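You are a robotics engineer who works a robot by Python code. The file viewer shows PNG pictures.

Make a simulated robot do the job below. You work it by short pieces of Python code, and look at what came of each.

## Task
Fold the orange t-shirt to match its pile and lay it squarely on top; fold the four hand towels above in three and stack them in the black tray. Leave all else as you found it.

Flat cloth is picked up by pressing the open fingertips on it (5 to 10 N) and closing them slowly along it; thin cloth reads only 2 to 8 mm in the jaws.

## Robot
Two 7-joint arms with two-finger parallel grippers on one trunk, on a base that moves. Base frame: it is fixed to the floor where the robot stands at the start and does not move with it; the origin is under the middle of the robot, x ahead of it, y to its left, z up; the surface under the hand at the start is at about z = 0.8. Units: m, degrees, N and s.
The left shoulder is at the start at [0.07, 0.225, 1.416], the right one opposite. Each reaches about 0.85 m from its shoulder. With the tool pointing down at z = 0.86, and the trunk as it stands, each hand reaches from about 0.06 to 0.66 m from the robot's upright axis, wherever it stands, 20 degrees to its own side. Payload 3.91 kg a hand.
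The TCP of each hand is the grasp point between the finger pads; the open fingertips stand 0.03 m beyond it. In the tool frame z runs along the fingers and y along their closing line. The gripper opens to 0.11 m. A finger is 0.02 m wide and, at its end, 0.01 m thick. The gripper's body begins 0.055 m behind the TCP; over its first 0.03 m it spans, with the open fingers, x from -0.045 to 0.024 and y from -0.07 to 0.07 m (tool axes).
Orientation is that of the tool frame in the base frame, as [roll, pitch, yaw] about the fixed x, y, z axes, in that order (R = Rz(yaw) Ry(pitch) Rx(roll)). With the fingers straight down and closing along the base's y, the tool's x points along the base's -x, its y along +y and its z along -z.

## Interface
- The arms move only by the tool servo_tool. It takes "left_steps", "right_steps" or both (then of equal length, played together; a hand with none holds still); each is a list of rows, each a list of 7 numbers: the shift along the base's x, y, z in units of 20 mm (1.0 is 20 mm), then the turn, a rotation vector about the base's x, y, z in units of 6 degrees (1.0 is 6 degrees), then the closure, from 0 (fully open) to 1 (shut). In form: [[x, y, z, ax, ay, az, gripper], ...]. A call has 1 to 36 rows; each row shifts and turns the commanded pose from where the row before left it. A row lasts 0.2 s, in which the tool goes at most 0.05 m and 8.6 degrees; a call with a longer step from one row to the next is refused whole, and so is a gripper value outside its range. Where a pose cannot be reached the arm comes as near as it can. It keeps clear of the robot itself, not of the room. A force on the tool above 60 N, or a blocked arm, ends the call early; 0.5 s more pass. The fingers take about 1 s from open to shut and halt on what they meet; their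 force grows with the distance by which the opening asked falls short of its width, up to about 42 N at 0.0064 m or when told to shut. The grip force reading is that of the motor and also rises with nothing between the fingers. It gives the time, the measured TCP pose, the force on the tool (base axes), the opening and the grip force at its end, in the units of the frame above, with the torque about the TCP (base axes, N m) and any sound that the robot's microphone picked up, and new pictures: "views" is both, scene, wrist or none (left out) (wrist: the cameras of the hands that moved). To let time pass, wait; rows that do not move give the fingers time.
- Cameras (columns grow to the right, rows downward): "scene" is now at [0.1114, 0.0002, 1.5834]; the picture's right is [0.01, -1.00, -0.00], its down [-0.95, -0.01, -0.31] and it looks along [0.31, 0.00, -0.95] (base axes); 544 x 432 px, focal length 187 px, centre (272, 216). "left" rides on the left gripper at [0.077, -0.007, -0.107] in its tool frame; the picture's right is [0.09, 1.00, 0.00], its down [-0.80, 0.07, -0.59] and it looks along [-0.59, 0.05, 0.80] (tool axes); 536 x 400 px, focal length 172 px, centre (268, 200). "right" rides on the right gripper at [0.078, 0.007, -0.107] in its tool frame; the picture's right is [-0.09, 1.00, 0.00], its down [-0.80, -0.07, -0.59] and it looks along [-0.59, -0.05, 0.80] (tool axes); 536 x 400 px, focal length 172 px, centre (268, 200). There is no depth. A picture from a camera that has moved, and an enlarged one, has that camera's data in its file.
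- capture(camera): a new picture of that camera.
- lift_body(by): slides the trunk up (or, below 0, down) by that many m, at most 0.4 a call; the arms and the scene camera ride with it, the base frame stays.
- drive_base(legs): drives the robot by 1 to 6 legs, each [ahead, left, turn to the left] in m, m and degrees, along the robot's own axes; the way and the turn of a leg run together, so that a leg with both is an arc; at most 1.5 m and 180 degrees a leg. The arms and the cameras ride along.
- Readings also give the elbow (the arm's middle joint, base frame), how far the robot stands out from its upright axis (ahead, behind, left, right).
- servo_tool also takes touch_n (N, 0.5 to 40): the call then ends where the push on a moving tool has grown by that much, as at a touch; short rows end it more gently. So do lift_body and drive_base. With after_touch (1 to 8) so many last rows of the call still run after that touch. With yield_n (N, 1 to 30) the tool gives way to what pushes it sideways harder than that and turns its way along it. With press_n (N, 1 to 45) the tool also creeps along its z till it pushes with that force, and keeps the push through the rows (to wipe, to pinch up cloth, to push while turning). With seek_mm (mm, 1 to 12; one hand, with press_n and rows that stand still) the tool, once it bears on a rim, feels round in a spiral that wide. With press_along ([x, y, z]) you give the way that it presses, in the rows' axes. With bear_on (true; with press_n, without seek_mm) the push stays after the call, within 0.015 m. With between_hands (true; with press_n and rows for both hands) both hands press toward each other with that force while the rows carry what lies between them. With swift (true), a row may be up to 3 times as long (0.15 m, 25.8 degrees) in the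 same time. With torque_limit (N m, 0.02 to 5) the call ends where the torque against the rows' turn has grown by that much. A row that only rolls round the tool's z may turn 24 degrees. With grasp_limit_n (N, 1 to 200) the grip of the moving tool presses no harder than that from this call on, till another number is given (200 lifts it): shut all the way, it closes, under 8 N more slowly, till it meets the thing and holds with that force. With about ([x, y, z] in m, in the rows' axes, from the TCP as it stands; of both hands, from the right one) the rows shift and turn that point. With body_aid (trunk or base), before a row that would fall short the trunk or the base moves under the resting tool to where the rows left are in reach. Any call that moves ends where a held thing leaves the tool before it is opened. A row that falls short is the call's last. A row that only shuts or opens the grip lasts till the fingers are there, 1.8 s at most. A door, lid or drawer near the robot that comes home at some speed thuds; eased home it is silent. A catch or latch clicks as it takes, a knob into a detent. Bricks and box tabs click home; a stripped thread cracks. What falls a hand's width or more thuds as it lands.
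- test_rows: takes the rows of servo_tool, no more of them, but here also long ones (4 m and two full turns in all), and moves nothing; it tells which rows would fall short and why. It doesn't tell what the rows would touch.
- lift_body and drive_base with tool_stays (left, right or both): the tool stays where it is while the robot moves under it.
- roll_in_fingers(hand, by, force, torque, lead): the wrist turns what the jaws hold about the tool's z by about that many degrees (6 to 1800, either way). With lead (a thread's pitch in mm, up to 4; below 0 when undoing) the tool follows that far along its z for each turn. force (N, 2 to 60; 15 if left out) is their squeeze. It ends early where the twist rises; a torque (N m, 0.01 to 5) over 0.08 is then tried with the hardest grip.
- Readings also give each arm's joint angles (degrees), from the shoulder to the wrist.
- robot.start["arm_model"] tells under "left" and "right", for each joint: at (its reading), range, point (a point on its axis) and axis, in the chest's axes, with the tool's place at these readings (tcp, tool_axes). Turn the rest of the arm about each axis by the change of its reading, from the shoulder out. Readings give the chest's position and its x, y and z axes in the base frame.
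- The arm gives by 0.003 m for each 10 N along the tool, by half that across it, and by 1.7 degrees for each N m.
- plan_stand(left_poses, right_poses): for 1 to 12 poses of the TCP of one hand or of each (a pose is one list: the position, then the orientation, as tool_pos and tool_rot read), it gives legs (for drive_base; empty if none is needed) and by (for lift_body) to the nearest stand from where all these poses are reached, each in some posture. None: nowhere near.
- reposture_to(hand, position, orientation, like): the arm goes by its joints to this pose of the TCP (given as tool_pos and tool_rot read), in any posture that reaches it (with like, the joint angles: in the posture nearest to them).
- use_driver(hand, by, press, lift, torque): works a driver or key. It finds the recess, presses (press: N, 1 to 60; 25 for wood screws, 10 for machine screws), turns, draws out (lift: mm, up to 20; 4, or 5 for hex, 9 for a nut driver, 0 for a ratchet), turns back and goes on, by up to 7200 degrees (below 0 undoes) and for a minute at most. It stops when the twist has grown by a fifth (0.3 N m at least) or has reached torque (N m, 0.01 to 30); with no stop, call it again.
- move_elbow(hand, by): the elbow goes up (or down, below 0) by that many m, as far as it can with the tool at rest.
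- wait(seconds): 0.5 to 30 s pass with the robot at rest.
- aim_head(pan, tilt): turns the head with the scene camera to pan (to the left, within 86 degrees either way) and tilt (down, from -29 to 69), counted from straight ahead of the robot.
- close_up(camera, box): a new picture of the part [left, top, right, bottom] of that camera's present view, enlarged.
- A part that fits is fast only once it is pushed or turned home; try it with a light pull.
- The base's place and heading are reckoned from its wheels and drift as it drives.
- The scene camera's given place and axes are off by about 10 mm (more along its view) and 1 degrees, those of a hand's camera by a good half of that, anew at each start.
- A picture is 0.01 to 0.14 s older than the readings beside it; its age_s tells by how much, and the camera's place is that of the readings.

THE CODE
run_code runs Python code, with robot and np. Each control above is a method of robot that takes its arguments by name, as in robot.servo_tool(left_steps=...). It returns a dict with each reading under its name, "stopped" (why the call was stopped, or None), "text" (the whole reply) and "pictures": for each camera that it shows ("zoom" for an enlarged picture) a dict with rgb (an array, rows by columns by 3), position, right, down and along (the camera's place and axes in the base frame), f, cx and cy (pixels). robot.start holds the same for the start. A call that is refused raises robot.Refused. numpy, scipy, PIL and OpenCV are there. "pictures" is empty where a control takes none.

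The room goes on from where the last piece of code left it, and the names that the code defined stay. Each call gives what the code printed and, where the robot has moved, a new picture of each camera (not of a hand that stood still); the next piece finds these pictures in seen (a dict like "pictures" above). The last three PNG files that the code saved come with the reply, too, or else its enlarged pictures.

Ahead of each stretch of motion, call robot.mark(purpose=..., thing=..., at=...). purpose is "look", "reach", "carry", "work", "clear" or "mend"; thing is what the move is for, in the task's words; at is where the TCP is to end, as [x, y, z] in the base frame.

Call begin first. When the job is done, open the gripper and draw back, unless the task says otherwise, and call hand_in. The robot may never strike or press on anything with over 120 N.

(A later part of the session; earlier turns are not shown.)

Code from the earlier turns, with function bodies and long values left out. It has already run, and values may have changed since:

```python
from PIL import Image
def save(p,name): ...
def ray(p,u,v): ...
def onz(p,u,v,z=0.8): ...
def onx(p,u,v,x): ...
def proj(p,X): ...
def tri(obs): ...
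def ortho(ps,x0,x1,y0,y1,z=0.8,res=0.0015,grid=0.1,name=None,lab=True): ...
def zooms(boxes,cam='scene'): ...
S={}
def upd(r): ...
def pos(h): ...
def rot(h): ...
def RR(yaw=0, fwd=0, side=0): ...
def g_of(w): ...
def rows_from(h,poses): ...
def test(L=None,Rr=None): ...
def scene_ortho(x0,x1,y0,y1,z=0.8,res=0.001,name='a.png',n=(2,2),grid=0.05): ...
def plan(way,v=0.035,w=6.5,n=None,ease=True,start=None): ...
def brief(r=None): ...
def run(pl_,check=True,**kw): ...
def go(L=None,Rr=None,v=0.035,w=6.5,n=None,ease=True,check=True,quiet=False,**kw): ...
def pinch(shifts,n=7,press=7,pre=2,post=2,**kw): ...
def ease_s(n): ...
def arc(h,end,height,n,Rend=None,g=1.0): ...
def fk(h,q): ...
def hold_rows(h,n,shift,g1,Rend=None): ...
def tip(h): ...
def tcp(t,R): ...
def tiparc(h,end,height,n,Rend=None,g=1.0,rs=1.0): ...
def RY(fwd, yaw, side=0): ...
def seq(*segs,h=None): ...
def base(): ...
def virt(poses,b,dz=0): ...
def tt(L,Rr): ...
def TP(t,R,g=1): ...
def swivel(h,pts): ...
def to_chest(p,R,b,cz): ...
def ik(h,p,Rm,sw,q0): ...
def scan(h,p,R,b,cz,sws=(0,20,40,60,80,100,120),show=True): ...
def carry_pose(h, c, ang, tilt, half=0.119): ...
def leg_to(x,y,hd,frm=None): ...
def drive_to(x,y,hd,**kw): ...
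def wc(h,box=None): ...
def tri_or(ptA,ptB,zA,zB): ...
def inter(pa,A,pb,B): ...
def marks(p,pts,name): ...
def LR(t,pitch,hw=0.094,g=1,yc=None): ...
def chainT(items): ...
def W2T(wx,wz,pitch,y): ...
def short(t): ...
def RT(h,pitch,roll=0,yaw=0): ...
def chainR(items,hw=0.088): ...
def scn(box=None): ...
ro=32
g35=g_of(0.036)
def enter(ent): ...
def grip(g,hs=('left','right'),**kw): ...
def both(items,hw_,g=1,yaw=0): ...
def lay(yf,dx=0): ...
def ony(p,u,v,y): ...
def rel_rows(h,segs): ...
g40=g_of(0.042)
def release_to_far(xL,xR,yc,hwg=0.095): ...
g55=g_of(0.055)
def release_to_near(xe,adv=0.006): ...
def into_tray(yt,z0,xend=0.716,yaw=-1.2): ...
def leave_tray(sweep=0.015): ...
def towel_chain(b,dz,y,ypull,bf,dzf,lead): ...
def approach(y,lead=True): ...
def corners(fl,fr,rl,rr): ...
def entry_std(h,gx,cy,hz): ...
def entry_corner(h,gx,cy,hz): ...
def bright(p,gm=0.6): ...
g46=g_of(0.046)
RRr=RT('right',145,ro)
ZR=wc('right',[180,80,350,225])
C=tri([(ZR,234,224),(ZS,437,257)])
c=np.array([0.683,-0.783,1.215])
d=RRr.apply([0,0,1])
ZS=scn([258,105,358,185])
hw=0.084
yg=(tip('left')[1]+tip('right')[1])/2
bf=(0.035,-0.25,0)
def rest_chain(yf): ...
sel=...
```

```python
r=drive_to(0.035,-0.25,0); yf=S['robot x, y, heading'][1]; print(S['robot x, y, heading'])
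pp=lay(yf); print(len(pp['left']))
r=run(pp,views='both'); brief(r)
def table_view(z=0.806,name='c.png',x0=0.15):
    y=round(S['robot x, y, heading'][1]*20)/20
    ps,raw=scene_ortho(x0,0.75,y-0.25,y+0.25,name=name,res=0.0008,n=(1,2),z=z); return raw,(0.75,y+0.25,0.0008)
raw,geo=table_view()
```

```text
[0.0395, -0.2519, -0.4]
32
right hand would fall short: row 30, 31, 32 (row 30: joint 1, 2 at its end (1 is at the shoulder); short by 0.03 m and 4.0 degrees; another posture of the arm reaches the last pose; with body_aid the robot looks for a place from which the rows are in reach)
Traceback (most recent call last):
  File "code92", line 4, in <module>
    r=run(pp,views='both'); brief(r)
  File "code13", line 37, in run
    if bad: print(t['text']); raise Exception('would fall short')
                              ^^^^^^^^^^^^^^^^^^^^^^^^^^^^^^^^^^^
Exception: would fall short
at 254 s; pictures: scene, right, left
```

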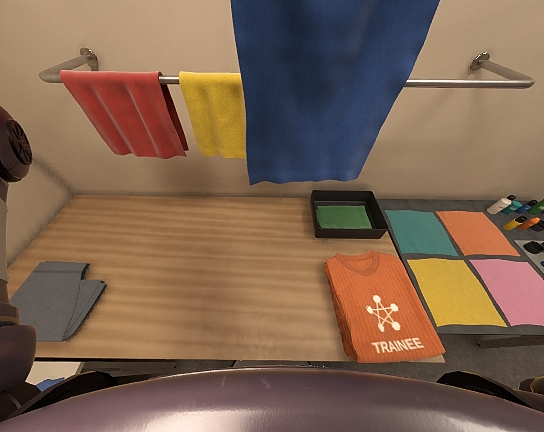

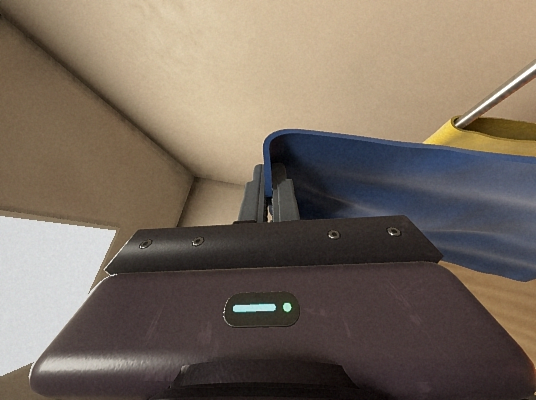

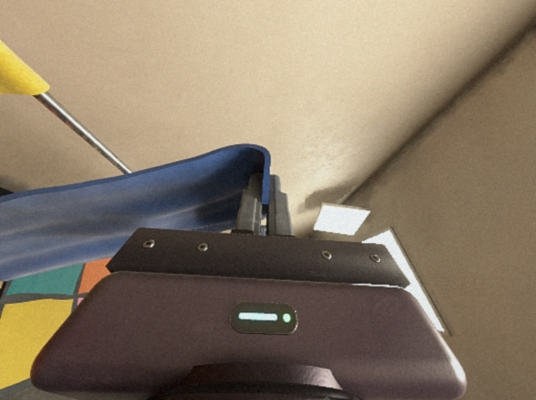

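```python
print(S['left_joint angles'],S['right_joint angles'])
def lay(yf,dx=0,x1=0.57,z1=1.48,p1=88,v=0.031,dp=0):
    it=[([x1+dx,yf,z1],p1,ro),([0.62+dx,yf,1.28],68+dp,ro),([0.612+dx,yf,1.205],58+dp,ro),([0.53+dx,yf,1.16],46+dp,ro),([0.42+dx,yf,1.075],29,ro),([0.32+dx,yf,0.985],13,ro),([0.255+dx,yf,0.92],2,ro)]
    L,Rr=both(it,hw)
    return plan({'left':L,'right':Rr},v=v)
def test_lay(pp,yf,dx=0):
    L2,R2=both([([0.403+dx,yf,0.824],-13,ro),([0.6+dx,yf,0.805],-3,0)],hw)
    return tt(pp['left']+L2,pp['right']+R2)
cands=[dict(x1=0.60,z1=1.5,p1=95),dict(x1=0.62,z1=1.5,p1=100,dp=10),dict(x1=0.60,z1=1.45,p1=105,dp=15),dict(dx=0.015),dict(x1=0.55,z1=1.48,p1=100,dp=8),dict(x1=0.62,z1=1.55,p1=90)]
for c_ in cands:
    pp=lay(yf,**c_); print(c_,len(pp['left']),short(test_lay(pp,yf,c_.get('dx',0))) if len(pp['left'])<=34 else 'long')
```

```text
[102.9, 27.3, -27.7, 119.6, -84.1, -44.0, 33.5] [30.8, 131.9, 8.1, 124.2, 7.3, 1.3, 48.4]
{'x1': 0.6, 'z1': 1.5, 'p1': 95} 33 right: row 31, 32, 33, 34, 35 (row 31: joint 1, 2 at its end ; short by 0.03 m and 4.0 degrees
{'x1': 0.62, 'z1': 1.5, 'p1': 100, 'dp': 10} 33 right: row 31, 32, 33, 34, 35 (row 31: joint 1, 2 at its end ; short by 0.03 m and 4.0 degrees
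{'x1': 0.6, 'z1': 1.45, 'p1': 105, 'dp': 15} 33 right: row 31, 32, 33, 34, 35 (row 31: joint 1, 2 at its end ; short by 0.03 m and 4.0 degrees
{'dx': 0.015} 32 right: row 30, 31, 32, 33, 34 (row 30: joint 1, 2 at its end ; short by 0.024 m and 3.0 degrees
{'x1': 0.55, 'z1': 1.48, 'p1': 100, 'dp': 8} 32 right: row 30, 31, 32, 33, 34 (row 30: joint 1, 2 at its end ; short by 0.03 m and 4.0 degrees
{'x1': 0.62, 'z1': 1.55, 'p1': 90} 33 right: row 31, 32, 33, 34, 35 (row 31: joint 1, 2 at its end ; short by 0.029 m and 3.0 degrees
at 257 s; pictures: scene
```

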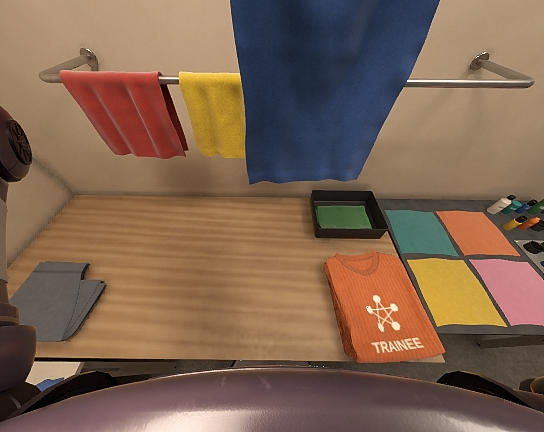

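```python
robot.mark(purpose='carry',thing='blue hand towel to the table',at=[0.255,float(yf),0.945])
r=upd(robot.move_elbow(hand='right',by=-0.15)); brief(r); print(S['right_joint angles'])
pp=lay(yf); t=test_lay(pp,yf); print(short(t))
if 'every row' in t:
    r=run(pp,views='both'); brief(r)
    def table_view(z=0.806,name='c.png',x0=0.15):
        y=round(S['robot x, y, heading'][1]*20)/20
        ps,raw=scene_ortho(x0,0.75,y-0.25,y+0.25,name=name,res=0.0008,n=(1,2),z=z); return raw,(0.75,y+0.25,0.0008)
    raw,geo=table_view()
```

```text
left [ 0.464  -0.2195  1.6728] [77.1, -8.0, 62.2] F [-1.2, -1.2, -2.4] w 0.0038 gf 10.5 elb [0.371, 0.099, 1.444]
right [ 0.4755 -0.4192  1.6734] [-77.0, -8.0, -55.4] F [1.3, 0.7, -0.3] w 0.0037 gf 11.3 elb [0.172, -0.764, 1.426]
t 260.0 base [0.0395, -0.2519, -0.4] chest [0.0416, -0.2526, 1.3653]
  > right hand out of reach, approached as far as the arm can: row 1
  > stops so far: 1
[-54.7, 104.4, 114.9, 123.1, -38.0, -3.4, 27.7]
right: row 30, 31, 32, 33, 34 (row 30: joint 1, 2 at its end ; short by 0.03 m and 4.0 degrees
at 260 s; pictures: scene
```

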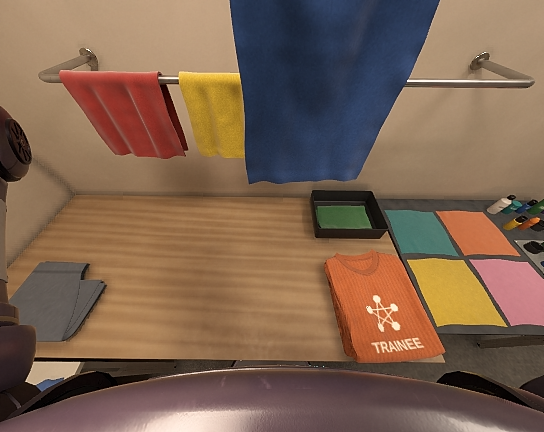

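```python
q0=np.array(S['right_joint angles']); p0,R0_,pts0=fk('right',q0)
qa,e,es=ik('right',p0,R0_,swivel('right',pts0),np.array([125,76,-65,123,-38,-3,28.])); print(qa,e,es)
dev=[fk('right',q0+(qa-q0)*s)[0]-p0 for s in np.linspace(0,1,11)]; print(np.round(dev,3))
for xb,dz in ((0.0395,-0.10),(0.0395,-0.14),(-0.03,-0.12),(-0.03,-0.16),(-0.06,-0.16),(-0.06,-0.2)):
    b=(xb,yf,-0.4)
    it=[([0.57,yf,1.45],88,ro),([0.62,yf,1.28],68,ro),([0.612,yf,1.205],58,ro),([0.53,yf,1.16],46,ro),([0.42,yf,1.075],29,ro),([0.32,yf,0.985],13,ro),([0.255,yf,0.92],2,ro),([0.275,yf,0.897],0,ro),([0.33,yf,0.875],-5,ro),([0.403,yf,0.824],-13,ro),([0.48,yf,0.88],-8,20)]
    L,Rr=both(it,hw); print(xb,dz,short(tt(virt(L,b,dz),virt(Rr,b,dz))))
```

```text
[125.3422  75.597  -65.1394 123.0754 -37.9989  -3.3911  27.6982] 3.1447726790875145e-14 -7.44078612908508e-15
[[ 0.     0.     0.   ]
 [ 0.002 -0.026  0.002]
 [ 0.002 -0.058  0.004]
 [ 0.001 -0.089  0.005]
 [-0.    -0.111  0.003]
 [ 0.001 -0.121  0.001]
 [ 0.003 -0.115 -0.001]
 [ 0.005 -0.095 -0.001]
 [ 0.005 -0.066  0.   ]
 [ 0.003 -0.031  0.001]
 [ 0.     0.     0.   ]]
0.0395 -0.1 left: row 5, 6, 7, 8, 9 (row 5: joint 4, 5 at its end ; short by 0.031 m and 4.0 degrees || right: row 5, 6, 7, 8, 9, 10, 11 (row 5: joint 4 at its end ; short by 0.041 m and 5.0 degrees
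0.0395 -0.14 left: row 5, 6, 7, 8, 9 (row 5: joint 4, 5 at its end ; short by 0.029 m and 4.0 degrees || right: row 5, 6, 7, 8, 9, 10, 11 (row 5: joint 1, 4 at its end ; short by 0.033 m and 4.0 degrees
-0.03 -0.12 right: row 10, 11 (row 10: joint 1, 2 at its end ; short by 0.058 m and 5.0 degrees
-0.03 -0.16 left: row 7 (row 7: joint 4, 5 at its end ; short by 0.055 m and 7.0 degrees || right: row 7, 10, 11 (row 7: joint 1, 4 at its end ; short by 0.077 m and 10.0 degrees
-0.06 -0.16 right: row 10, 11 (row 10: joint 1, 2 at its end ; short by 0.036 m and 3.0 degrees
-0.06 -0.2 right: row 10, 11 (row 10: joint 1, 2 at its end ; short by 0.009 m and 1.0 degrees
at 261 s; pictures: scene
```

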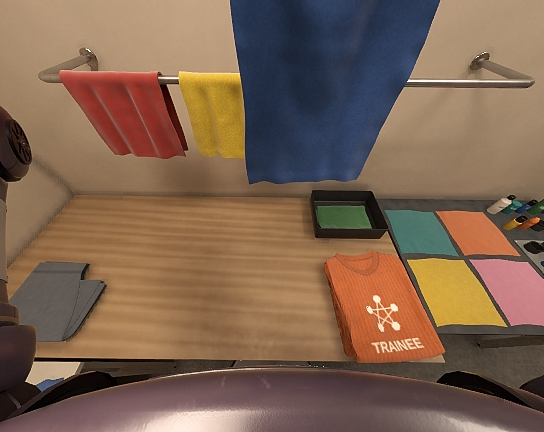

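```python
print(tip('left'),tip('right'))
tail=[([0.62,yf,1.28],68,ro),([0.612,yf,1.205],58,ro),([0.53,yf,1.16],46,ro),([0.42,yf,1.075],29,ro),([0.32,yf,0.985],13,ro),([0.255,yf,0.92],2,ro),([0.403,yf,0.824],-13,ro),([0.6,yf,0.805],-3,0)]
res_=[]
for x1,dy,z1,p1 in [(0.48,-0.2,1.58,105),(0.48,-0.25,1.55,105),(0.50,-0.2,1.5,120),(0.45,-0.15,1.5,130),(0.5,-0.12,1.45,135),(0.55,-0.05,1.4,140),(0.6,0,1.4,145),(0.45,-0.28,1.6,110),(0.5,-0.2,1.4,130),(0.55,-0.25,1.5,120)]:
    it=[([x1,yf+dy,z1],p1,ro),([0.58,yf+dy*.5,1.36],(p1+70)/2+5,ro)]
    L,Rr=both(it,hw); pl_=plan({'left':L,'right':Rr},v=0.031)
    L2,R2=both(tail,hw)
    print(x1,dy,z1,p1,len(pl_['left']),short(tt(pl_['left']+L2,pl_['right']+R2)))
```

```text
[ 0.4894 -0.234   1.6794] [ 0.499  -0.4018  1.6801]
0.48 -0.2 1.58 105 16 every row is in reach
0.48 -0.25 1.55 105 18 every row is in reach
0.5 -0.2 1.5 120 16 every row is in reach
0.45 -0.15 1.5 130 16 left: row 15, 16, 17, 18, 19, 20, 21, 22, 23, 24 (row 15: the arm would meet the robot's body; short by 0.026 m and 3.0 degrees
0.5 -0.12 1.45 135 15 every row is in reach
0.55 -0.05 1.4 140 17 every row is in reach
0.6 0 1.4 145 18 right: row 10, 11, 12, 13, 14, 24, 25, 26 (row 10: joint 1, 5 at its end ; short by 0.005 m and 1.0 degrees
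0.45 -0.28 1.6 110 20 every row is in reach
0.5 -0.2 1.4 130 17 left: row 16, 17, 18, 19, 20, 21, 22, 23, 24, 25 (row 16: the arm would meet the robot's body; short by 0.024 m and 3.0 degrees
0.55 -0.25 1.5 120 17 every row is in reach
at 261 s; pictures: scene
```

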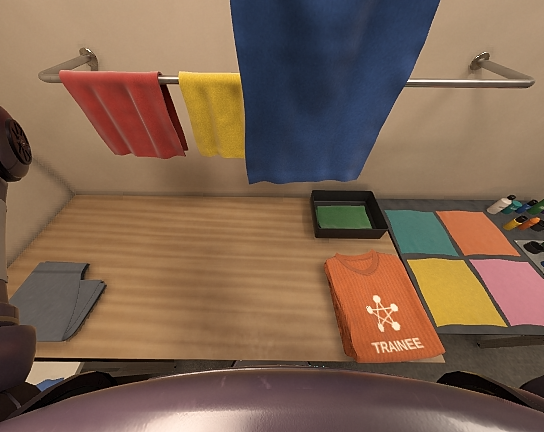

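```python
L,Rr=both([([0.50,yf-0.2,1.5],120,ro),([0.58,yf-0.1,1.38],100,ro),([0.615,yf,1.29],72,ro)],hw)
p1=plan({'left':L,'right':Rr},v=0.031)
L2,R2=both(tail[1:],hw); t=tt(p1['left']+L2,p1['right']+R2); print(short(t))
assert 'every row' in t
r=run(p1); brief(r); print(S['left_joint angles'],S['right_joint angles'])
L,Rr=both(tail[1:6],hw); p2=plan({'left':L,'right':Rr},v=0.027)
t=test_lay(p2,yf); print(short(t))
def table_view(z=0.806,name='c.png',x0=0.15):
    y=round(S['robot x, y, heading'][1]*20)/20
    ps,raw=scene_ortho(x0,0.75,y-0.25,y+0.25,name=name,res=0.0008,n=(1,2),z=z); return raw,(0.75,y+0.25,0.0008)
if 'every row' in t:
    r=run(p2,views='both'); brief(r); raw,geo=table_view()
```

```text
every row is in reach
left [ 0.5913 -0.1512  1.2977] [105.5, 9.4, 59.4] F [-1.4, 0.8, -2.8] w 0.0037 gf 10.1 elb [0.235, 0.239, 1.428]
right [ 0.5914 -0.351   1.2971] [-105.1, 9.5, -59.2] F [0.1, 1.8, 0.2] w 0.0037 gf 10.6 elb [0.235, -0.732, 1.458]
t 266.0 base [0.0395, -0.2519, -0.4] chest [0.0423, -0.2515, 1.3662]
  > left joints allow a turn about the tool's z of: [200.0, -150.0]
  > right joints allow a turn about the tool's z of: [140.0, -210.0]
  > stops so far: 1
[121.5, 66.2, -124.0, 129.0, -8.4, -24.2, 24.0] [-50.4, 119.7, 45.6, 128.0, -2.6, -23.8, 27.0]
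right: row 19, 20, 21, 22, 23, 24 (row 19: joint 1, 2 at its end ; short by 0.008 m and 1.0 degrees
at 266 s; pictures: scene, right, left
```

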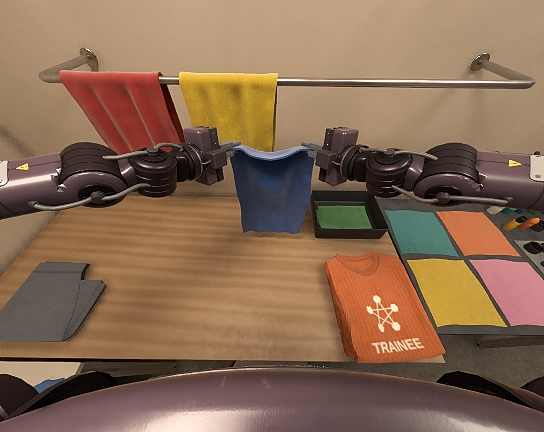

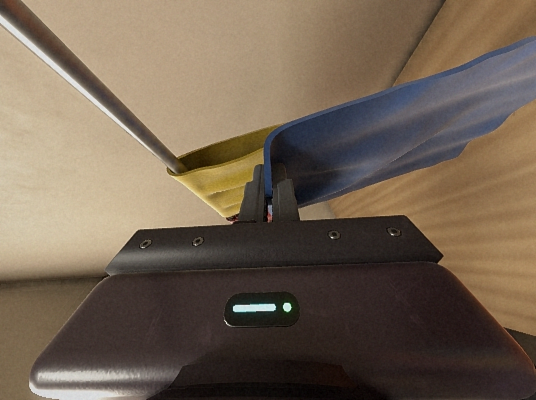

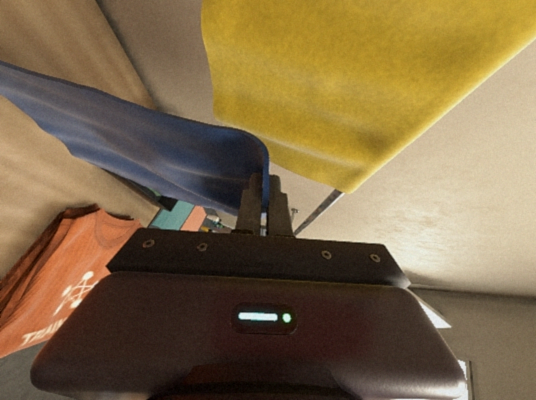

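```python
for dyb,xb in ((0.09,0.0395),(0.11,0.0395),(0.13,0.0395),(0.11,0.02),(0.13,0.02),(0.15,0.02)):
    b=(xb,yf+dyb,-0.4)
    L,Rr=both([([0.615,yf,1.29],72,ro)],hw); L1,R1=both(tail[1:6],hw)
    pl_=plan({'left':L1,'right':R1},v=0.027)
    L2,R2=both([([0.275,yf,0.897],0,ro),([0.33,yf,0.875],-5,ro),([0.403,yf,0.824],-13,ro),([0.48,yf,0.88],-8,20),([0.6,yf,0.805],-3,0)],hw)
    print(dyb,xb,short(tt(virt(L+pl_['left']+L2,b),virt(Rr+pl_['right']+R2,b))))
```

```text
0.09 0.0395 every row is in reach
0.11 0.0395 left: row 28 (row 28: the arm can't take that pose from this posture; short by 0.02 m and 3.0 degrees
0.13 0.0395 left: row 28 (row 28: the arm would meet the robot's body; short by 0.03 m and 5.0 degrees
0.11 0.02 left: row 28 (row 28: joint 3 at its end ; short by 0.032 m and 5.0 degrees
0.13 0.02 left: row 28 (row 28: the arm would meet the robot's body; short by 0.041 m and 6.0 degrees
0.15 0.02 left: row 28 (row 28: the arm is stretched; short by 0.049 m and 7.0 degrees
at 268 s; pictures: scene
```

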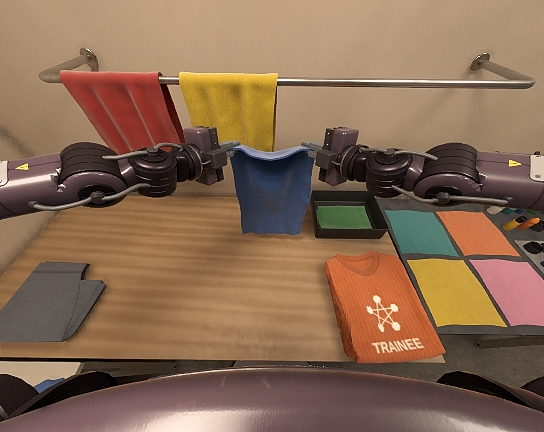

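```python
robot.mark(purpose='mend',thing='blue hand towel, arm posture for laying',at=[0.255,float(yf),0.945])
r=upd(robot.drive_base(legs=[[0,0.11,0]],tool_stays='both')); brief(r); print(S['left_joint angles'],S['right_joint angles'])
robot.mark(purpose='carry',thing='blue hand towel to the table',at=[0.255,float(yf),0.945])
L1,R1=both(tail[1:6],hw); pl_=plan({'left':L1,'right':R1},v=0.027)
L2,R2=both([([0.275,yf,0.897],0,ro),([0.33,yf,0.875],-5,ro),([0.403,yf,0.824],-13,ro)],hw)
t=tt(pl_['left']+L2,pl_['right']+R2); print(short(t))
if 'every row' in t:
    r=run(pl_,views='both'); brief(r); print(S['left_joint angles'],S['right_joint angles'])
    ps6,raw=scene_ortho(0.15,0.75,-0.5,0.0,name='c.png',res=0.0008,n=(1,2),z=0.806)
```

```text
left [ 0.5909 -0.1499  1.2979] [105.5, 9.4, 59.4] F [-2.5, -0.4, -2.6] w 0.0037 gf 9.6 elb [0.323, 0.273, 1.463]
right [ 0.5912 -0.3494  1.2976] [-105.8, 9.3, -59.2] F [-0.2, 1.2, -0.5] w 0.0037 gf 10.9 elb [0.147, -0.663, 1.393]
t 270.8 base [0.0376, -0.1389, -0.6] chest [0.0425, -0.1407, 1.3652]
  > stops so far: 1
[116.9, 42.9, -116.1, 123.8, -14.1, -38.3, 39.1] [-41.2, 97.2, 39.4, 126.0, -11.0, -5.7, 14.5]
every row is in reach
left [ 0.2538 -0.1515  0.9455] [177.8, 31.7, 88.9] F [-1.9, -1.1, 0.7] w 0.0036 gf 9.2 elb [0.346, 0.247, 1.277]
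right [ 0.2533 -0.3518  0.9451] [-177.6, 32.0, -88.9] F [0.3, 1.1, 1.2] w 0.0037 gf 10.7 elb [0.009, -0.631, 1.259]
t 276.3 base [0.0376, -0.1392, -0.6] chest [0.0405, -0.1422, 1.3644]
  > left joints allow a turn about the tool's z of: [250.0, -120.0]
  > right joints allow a turn about the tool's z of: [160.0, -200.0]
  > stops so far: 1
[72.3, 36.7, -126.5, 129.6, -20.0, -33.2, 62.5] [-49.4, 61.6, 9.8, 130.7, -56.6, -10.5, 11.1]
at 276 s; pictures: scene, right, left, c.png
```

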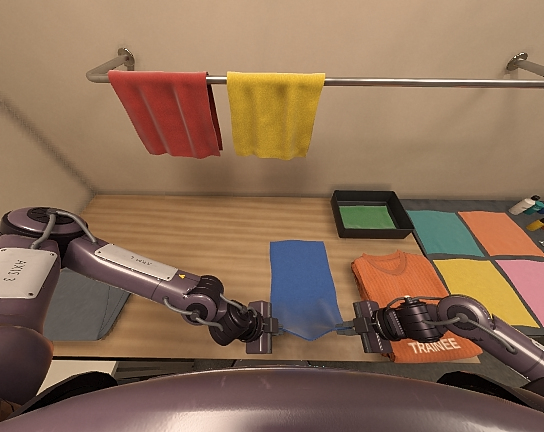

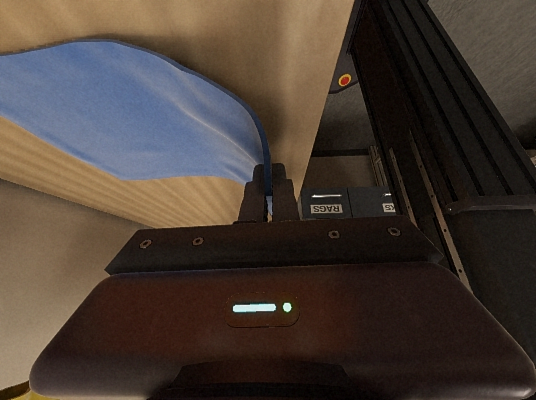

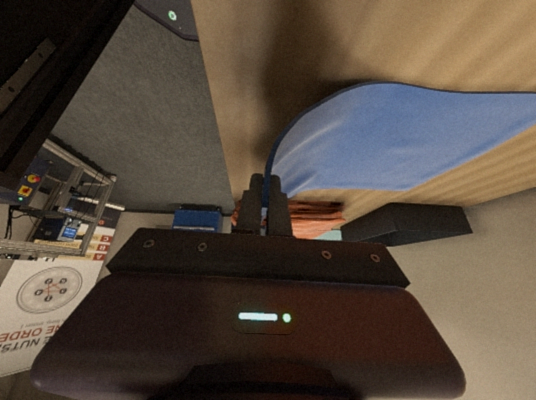

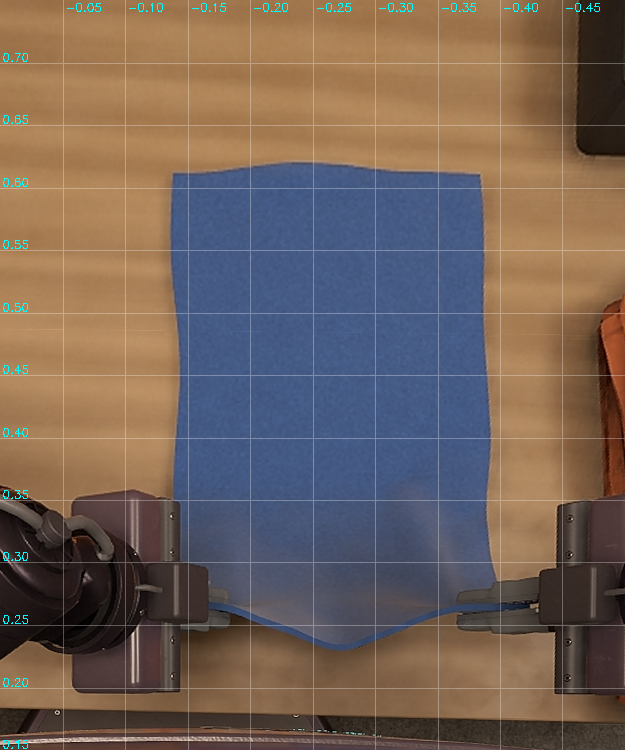

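```python
def fold1(yc,hw_,dx=0.0):
    return go(*both([([0.275+dx,yc,0.897],0,ro),([0.33+dx,yc,0.875],-5,ro),([0.378+dx,yc,0.85],-10,ro),([0.403+dx,yc,0.824],-13,ro)],hw_),v=0.02,views='both')
robot.mark(purpose='work',thing='blue hand towel, first fold',at=[0.405,-0.254,0.85])
r=fold1(-0.254,0.089,0.002)
ps6,raw=scene_ortho(0.25,0.75,-0.5,0.0,name='c.png',res=0.0008,n=(1,2),z=0.808)
print(S['left_joint angles'],S['right_joint angles'])
for b in ((0.0376,-0.139,-0.6),(0.045,-0.24,0)):
    L,Rr=both([([0.44,-0.258,0.85],-13,ro),([0.49,-0.258,0.88],-8,18)],0.095); L2,R2=both([([0.6,-0.26,0.835],-3,0),([0.6,-0.26,0.803],-3,0)],0.097)
    print(b,short(tt(L+virt(L2,b),Rr+virt(R2,b))))
```

```text
left [ 0.4101 -0.149   0.849 ] [-164.9, 31.3, 97.8] F [-0.9, -1.7, 0.2] w 0.0036 gf 9.8 elb [0.37, 0.191, 1.259]
right [ 0.4109 -0.359   0.8489] [165.0, 31.1, -97.8] F [-0.6, 0.9, 1.5] w 0.0037 gf 10.9 elb [0.205, -0.578, 1.177]
t 279.3 base [0.0376, -0.1392, -0.6] chest [0.0425, -0.1422, 1.3653]
  > left joints allow a turn about the tool's z of: [250.0, -160.0]
  > right joints allow a turn about the tool's z of: [160.0, -200.0]
  > stops so far: 1
[69.8, 24.9, -121.4, 86.2, -26.3, 10.4, 63.7] [24.7, 47.4, -48.0, 78.5, -73.0, -0.6, 12.7]
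(0.0376, -0.139, -0.6) left: row 4 (row 4: the arm would meet the robot's body; short by 0.004 m and 0.0 degrees
(0.045, -0.24, 0) every row is in reach
at 279 s; pictures: scene, right, left, c.png
```

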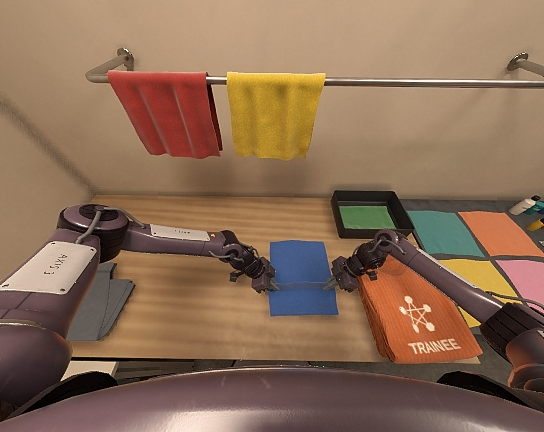

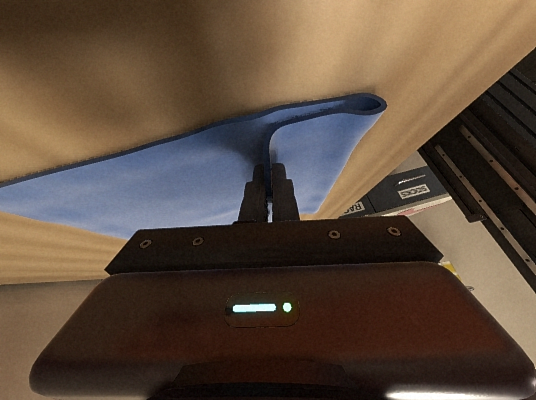

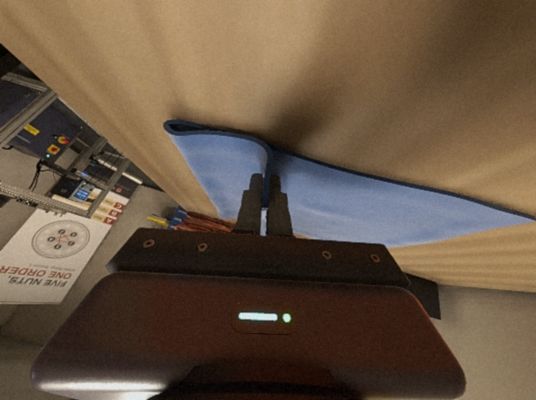

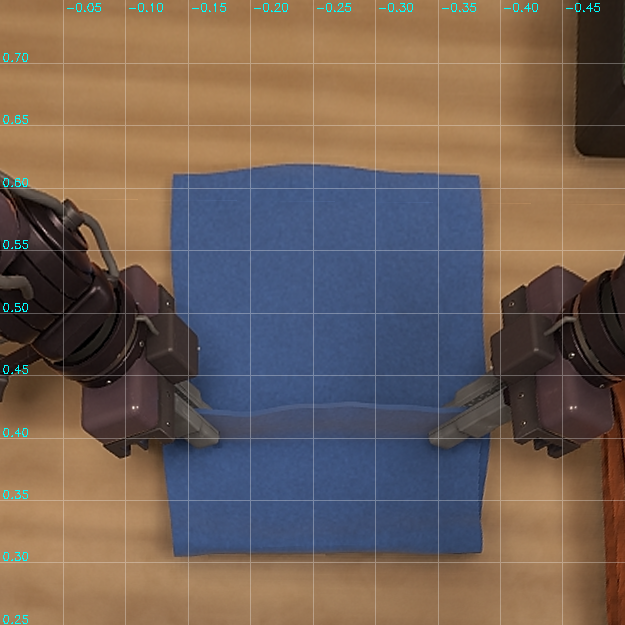

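```python
def release_fold1(dy=0.0):
    pp={}
    for h,s in (('left',1),('right',-1)):
        pre=[([0,dy,0],None,1,1)] if dy else []
        a=rel_rows(h,pre+[([0.004,dy,0.004],None,g40,3),([0.006,dy,0.004],None,g40,1),([0.03,dy+s*0.004,0.025],None,g40,2)])
        pp[h]=a
    return pp
robot.mark(purpose='reach',thing='blue hand towel, far end',at=[0.60,-0.26,0.835])
pp=release_fold1(-0.005)
for h,s in (('left',1),('right',-1)):
    pp[h]+=plan({h:[TP(tip(h)+[0.09,s*0.006-0.005,0.05],RT(h,-8,16),g40)]},n=4,start={h:pp[h][-1]})[h]
r=run(pp)
r=upd(robot.drive_base(legs=[leg_to(0.045,-0.255,0)],tool_stays='both'))
r=go([TP([0.602,-0.163,0.835],RT('left',-3,0),g40)],[TP([0.602,-0.358,0.835],RT('right',-3,0),g40)],v=0.03,views='both')
def far_views(yl,yr):
    ortho([bright(wc('left',[170,80,380,240]))],0.54,0.68,yl-0.07,yl+0.07,z=0.804,name='a.png',res=0.0004,grid=0.01)
    ortho([bright(wc('right',[160,70,370,230]))],0.54,0.68,yr-0.07,yr+0.07,z=0.804,name='b.png',res=0.0004,grid=0.01)
    print('views start at y',yl+0.07,yr+0.07)
ps6,raw=scene_ortho(0.25,0.75,-0.5,0.0,name='c.png',res=0.0008,n=(1,2),z=0.808); far_views(-0.16,-0.36)
```

```text
left [ 0.6028 -0.1648  0.865 ] [-177.0, 0.0, 90.0] F [-0.8, -0.6, -1.5] w 0.0416 gf 0.1 elb [0.405, -0.033, 1.289]
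right [ 0.6033 -0.3599  0.8655] [176.9, 0.0, -89.8] F [0.1, 1.2, 0.0] w 0.0418 gf 0.2 elb [0.384, -0.5, 1.234]
t 287.5 base [0.0428, -0.2536, -0.0] chest [0.0514, -0.2554, 1.3652]
  > left joints allow a turn about the tool's z of: [240.0, -270.0]
  > right joints allow a turn about the tool's z of: [270.0, -240.0]
  > stops so far: 1
views start at y -0.09 -0.29
at 288 s; pictures: scene, right, left, c.png, a.png, b.png
```

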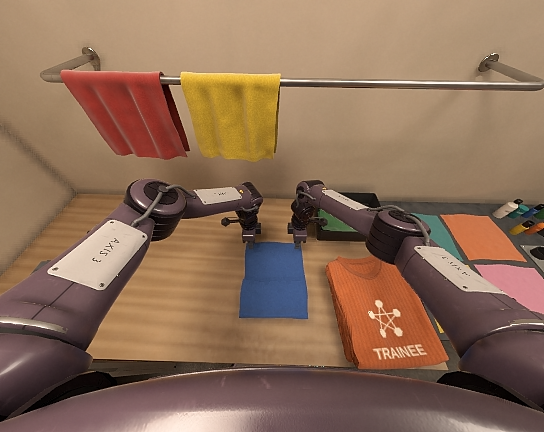

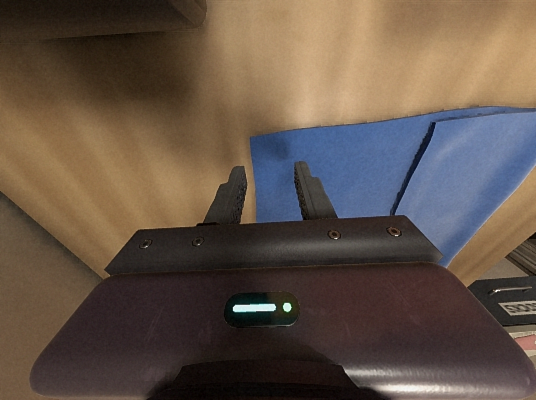

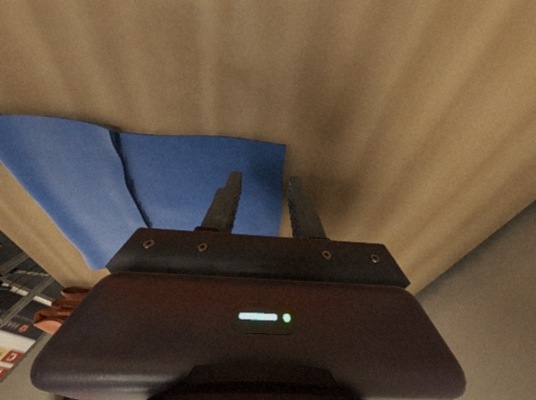

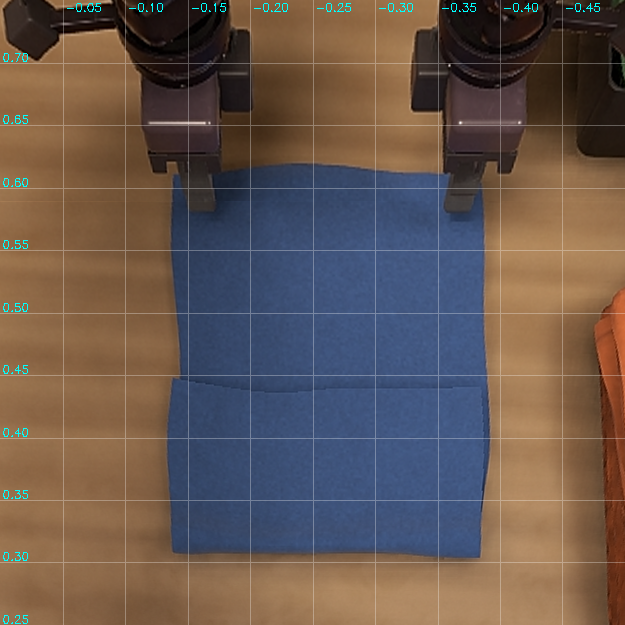

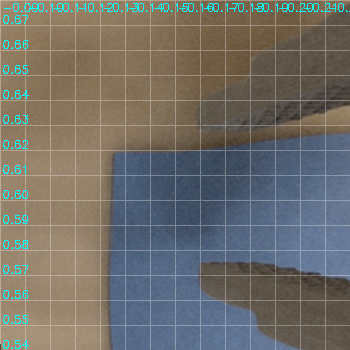

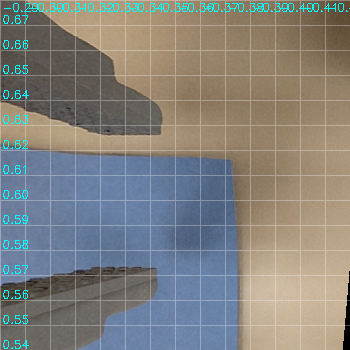

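```python
def pinch_far(xl,yl,xr,yr):
    go([TP([xl-0.017,yl,0.805],RT('left',-3,0),g40)],[TP([xr-0.017,yr,0.805],RT('right',-3,0),g40)],v=0.012,quiet=True)
    r=pinch({'left':[-0.016,0,0],'right':[-0.016,0,0]},n=7,pre=3,press=6,views='both')
    print(tip('left'),tip('right')); return r
r=pinch_far(0.620,-0.161,0.617,-0.358)
save(bright(wc('left',[190,115,350,240])),'a.png'); save(bright(wc('right',[190,105,350,230])),'b.png')
ps6,raw=scene_ortho(0.25,0.75,-0.5,0.0,name='c.png',res=0.0008,n=(1,2),z=0.808)
```

```text
left [ 0.5891 -0.1603  0.8327] [-176.9, 0.0, 90.1] F [2.3, -1.7, 5.5] w 0.0066 gf 11.1 elb [0.397, -0.034, 1.263]
right [ 0.5869 -0.3575  0.8328] [177.2, 0.3, -90.1] F [1.9, 0.6, 6.3] w 0.0072 gf 10.1 elb [0.375, -0.499, 1.217]
t 292.2 base [0.0429, -0.2536, -0.0] chest [0.0506, -0.2551, 1.3661]
  > left joints allow a turn about the tool's z of: [240.0, -260.0]
  > right joints allow a turn about the tool's z of: [260.0, -240.0]
  > stops so far: 1
[ 0.5875 -0.1603  0.8027] [ 0.5854 -0.3573  0.8028]
at 292 s; pictures: scene, right, left, a.png, b.png, c.png
```

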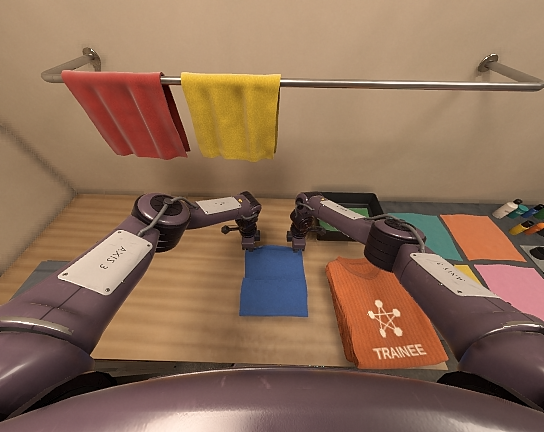

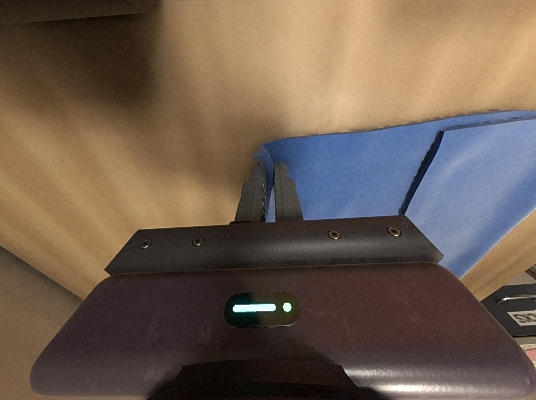

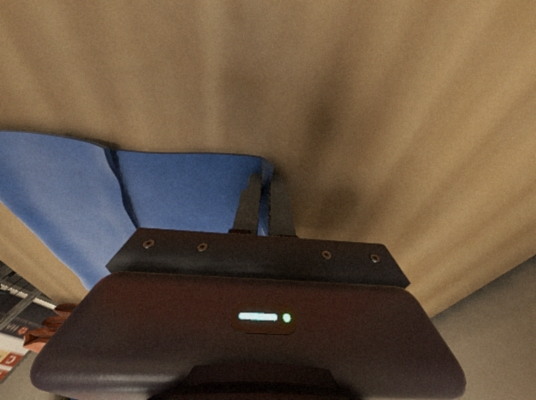

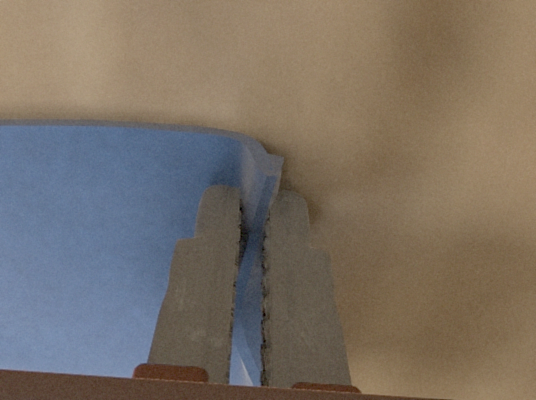

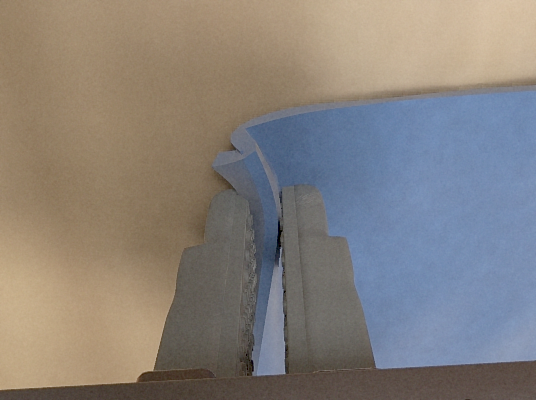

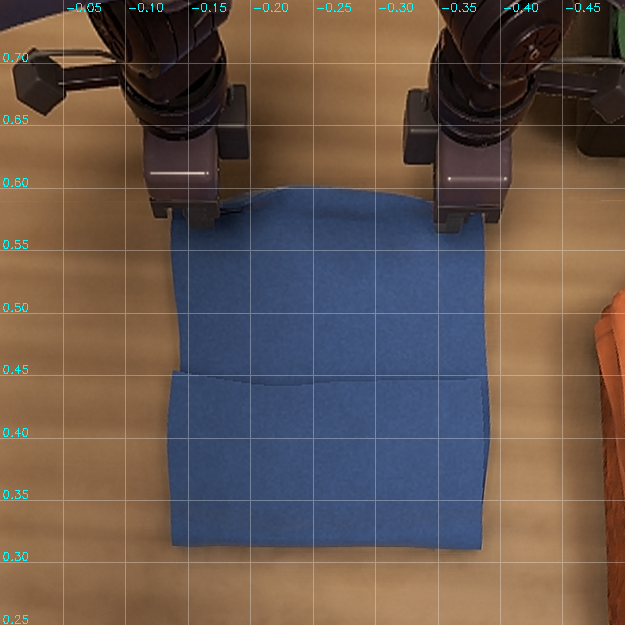

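```python
def fold2(xl,xr,dy=0.0):
    tl,tr=tip('left'),tip('right')
    return run({'left':tiparc('left',[xl+0.041,tl[1]+dy,0.828],0.075,18,RT('left',35,0),rs=1.1),'right':tiparc('right',[xr+0.041,tr[1]+dy,0.828],0.075,18,RT('right',35,0),rs=1.1)})
def release_to_near(xe):
    pp={}
    for h,s in (('left',1),('right',-1)):
        t=tip(h); R=rot(h)
        pp[h]=seq((t+[-0.004,0,0.010],R,g35,3),(t+[-0.004,0,0.010],R,g35,1),(t+[-0.035,0,0.016],RT(h,25,0),g40,3),([xe+0.008,t[1]-s*0.003,0.856],RT(h,16,0),g55,3),([xe+0.014,t[1]-s*0.004,0.853],RT(h,15,0),g55,1),h=h)
    return run(pp,views='both')
robot.mark(purpose='work',thing='blue hand towel, second fold',at=[0.345,-0.259,0.85])
r=fold2(0.321,0.317); brief(r)
if S['left_grip_width']>0.002 and S['right_grip_width']>0.002 and not r['stopped']:
    robot.mark(purpose='reach',thing='folded blue hand towel, near edge',at=[0.33,-0.259,0.84])
    r=release_to_near(0.319); brief(r)
ps6,raw=scene_ortho(0.25,0.75,-0.5,0.0,name='c.png',res=0.0008,n=(1,2),z=0.812)
zl=wc('left',[170,60,420,250]);zr=wc('right',[120,50,370,240]); save(bright(zl),'a.png'); save(bright(zr),'b.png')
```

```text
left [ 0.3445 -0.1604  0.8499] [144.9, 0.0, 90.1] F [-2.0, -0.1, -1.8] w 0.0055 gf 6.7 elb [0.383, 0.037, 1.248]
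right [ 0.3392 -0.3576  0.8496] [-145.2, -0.1, -90.1] F [0.6, 2.5, -0.5] w 0.004 gf 42.2 elb [0.359, -0.599, 1.2381]
t 296.9 base [0.0428, -0.2536, -0.0] chest [0.0488, -0.2553, 1.3654]
  > left joints allow a turn about the tool's z of: [280.0, -280.0]
  > right joints allow a turn about the tool's z of: [280.0, -280.0]
  > stops so far: 1
left [ 0.3258 -0.165   0.8815] [164.8, 0.0, 89.8] F [-2.2, -0.6, -0.1] w 0.0545 gf 0.0 elb [0.369, 0.088, 1.258]
right [ 0.3258 -0.3543  0.8818] [-165.2, 0.1, -90.2] F [0.1, 2.0, -1.1] w 0.0551 gf 0.1 elb [0.238, -0.664, 1.163]
t 299.6 base [0.0428, -0.2536, -0.0] chest [0.0489, -0.2552, 1.3659]
  > left joints allow a turn about the tool's z of: [280.0, -300.0]
  > right joints allow a turn about the tool's z of: [300.0, -270.0]
  > stops so far: 1
at 300 s; pictures: scene, right, left, c.png, a.png, b.png
```

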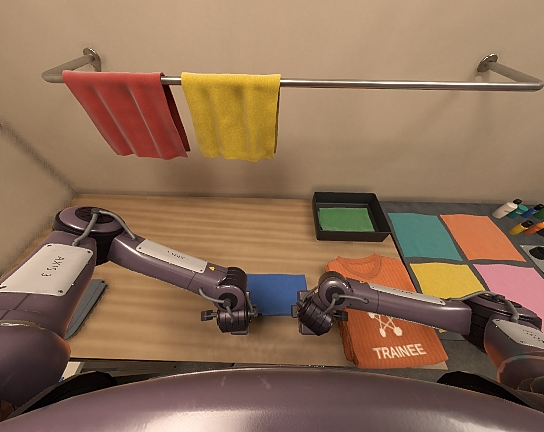

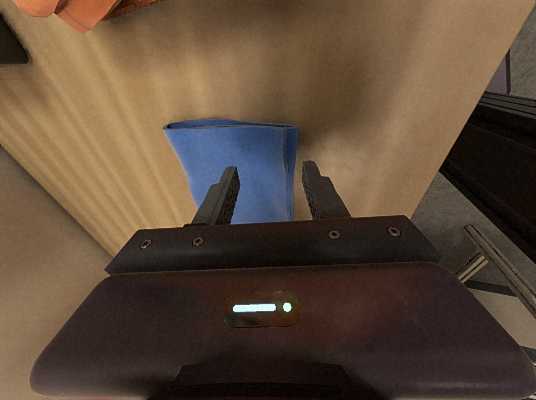

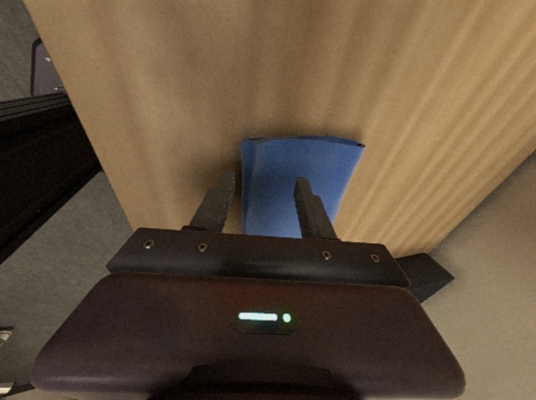

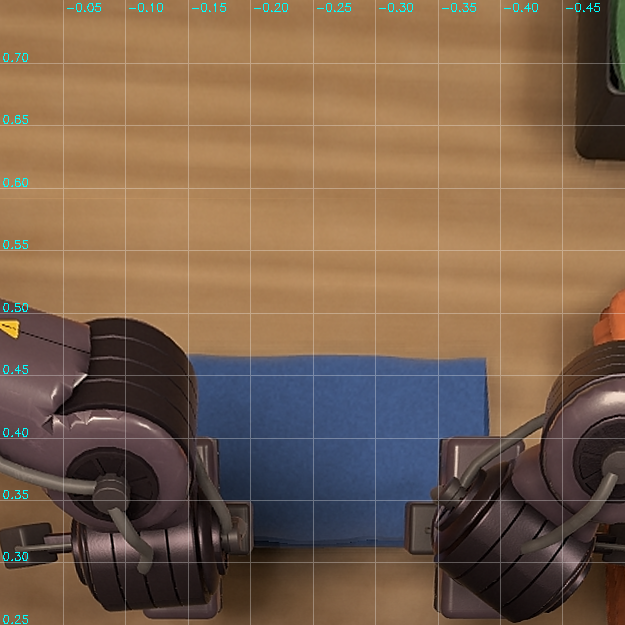

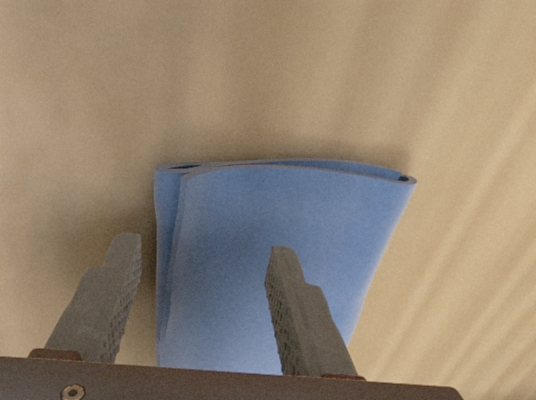

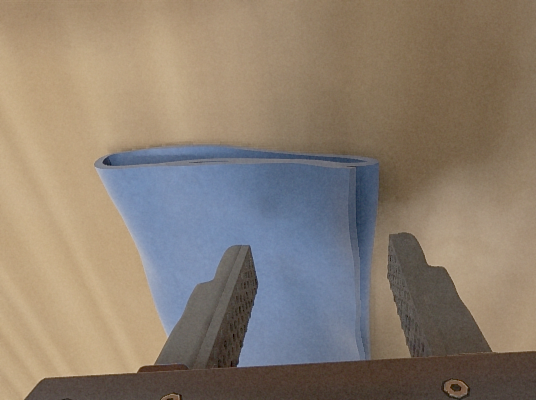

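```python
import inspect
print(tip('left'),tip('right'),base())
```

```text
[ 0.3337 -0.165   0.8525] [ 0.3335 -0.3543  0.8528] (array([ 0.0428, -0.2536,  0.    ]), Rotation.from_matrix(array([[ 1.,  0.,  0.],
                            [ 0.,  1., -0.],
                            [-0.,  0.,  1.]])))
at 300 s; pictures: none, as the robot has not moved
```

```python
ps,raw=scene_ortho(0.2,0.7,-0.55,0.0,z=0.81,name='a.png')
p=robot.capture(camera='scene')['pictures']['scene']
save(p['rgb'],'b.png') if True else None
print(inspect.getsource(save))
print(S['text'] if 'text' in S else S)
```

```text
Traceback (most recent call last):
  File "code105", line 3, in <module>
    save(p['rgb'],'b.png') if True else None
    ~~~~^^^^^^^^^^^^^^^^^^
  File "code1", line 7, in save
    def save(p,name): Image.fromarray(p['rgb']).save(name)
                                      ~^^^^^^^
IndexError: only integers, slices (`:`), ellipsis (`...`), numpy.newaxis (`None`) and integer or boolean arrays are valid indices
at 300 s; pictures: a.png
```

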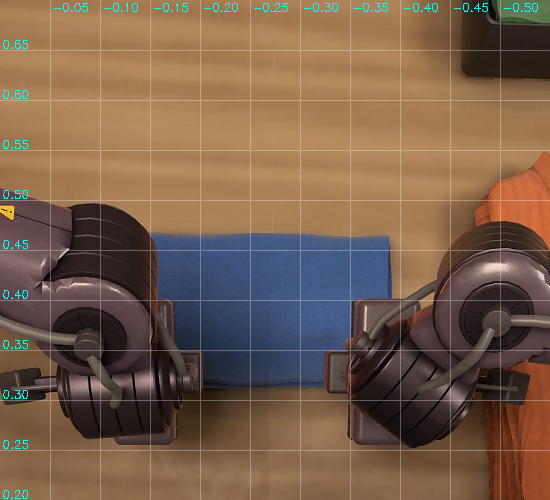

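```python
robot.mark(purpose="reach",thing="blue hand towel, folded",at=list(map(float,tcp([0.343,-0.165,0.811],RT('left',15,0)))))
go([TP([0.343,-0.165,0.811],RT('left',15,0),g55)],[TP([0.340,-0.355,0.811],RT('right',15,0),g55)],v=0.014,quiet=True)
r=pinch({'left':[0.018,0,0],'right':[0.018,0,0]},n=8,pre=3,press=6)
print(tip('left'),tip('right'))
```

```text
left [ 0.3522 -0.1656  0.8382] [165.3, 0.1, 89.9] F [-3.5, -1.3, 5.4] w 0.009 gf 42.6 elb [0.366, 0.084, 1.248]
right [ 0.3497 -0.3535  0.8364] [-164.4, 0.0, -89.9] F [-2.1, 1.5, 5.2] w 0.0085 gf 16.7 elb [0.254, -0.66, 1.17]
t 304.1 base [0.0428, -0.2536, -0.0] chest [0.0468, -0.2552, 1.366]
  > left joints allow a turn about the tool's z of: [260.0, -290.0]
  > right joints allow a turn about the tool's z of: [280.0, -260.0]
  > stops so far: 1
[ 0.3598 -0.1657  0.8092] [ 0.3578 -0.3535  0.8075]
at 304 s; pictures: scene, right, left
```

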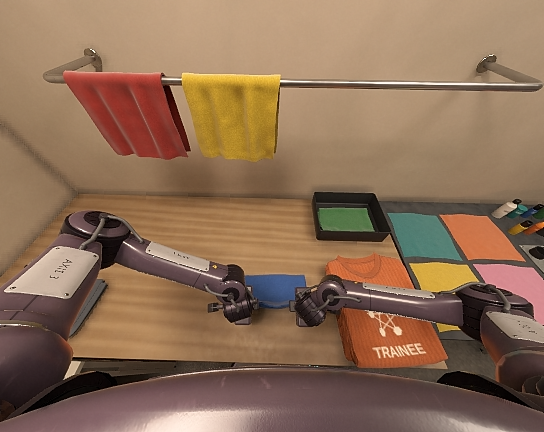

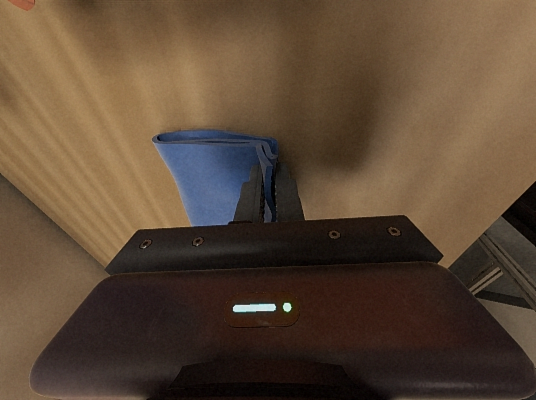

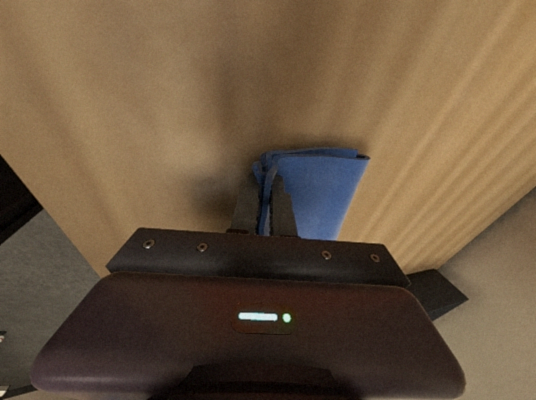

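```python
ZL=wc('left',[200,120,380,255]); ZR=wc('right',[140,110,320,245])
im=np.hstack([bright(ZL['rgb']) if False else ZL['rgb'],ZR['rgb']])
Image.fromarray(im).save('a.png')
print(S['text'][:1500])
```

```text
Traceback (most recent call last):
  File "code107", line 4, in <module>
    print(S['text'][:1500])
          ~^^^^^^^^
KeyError: 'text'
at 304 s; pictures: a.png
```

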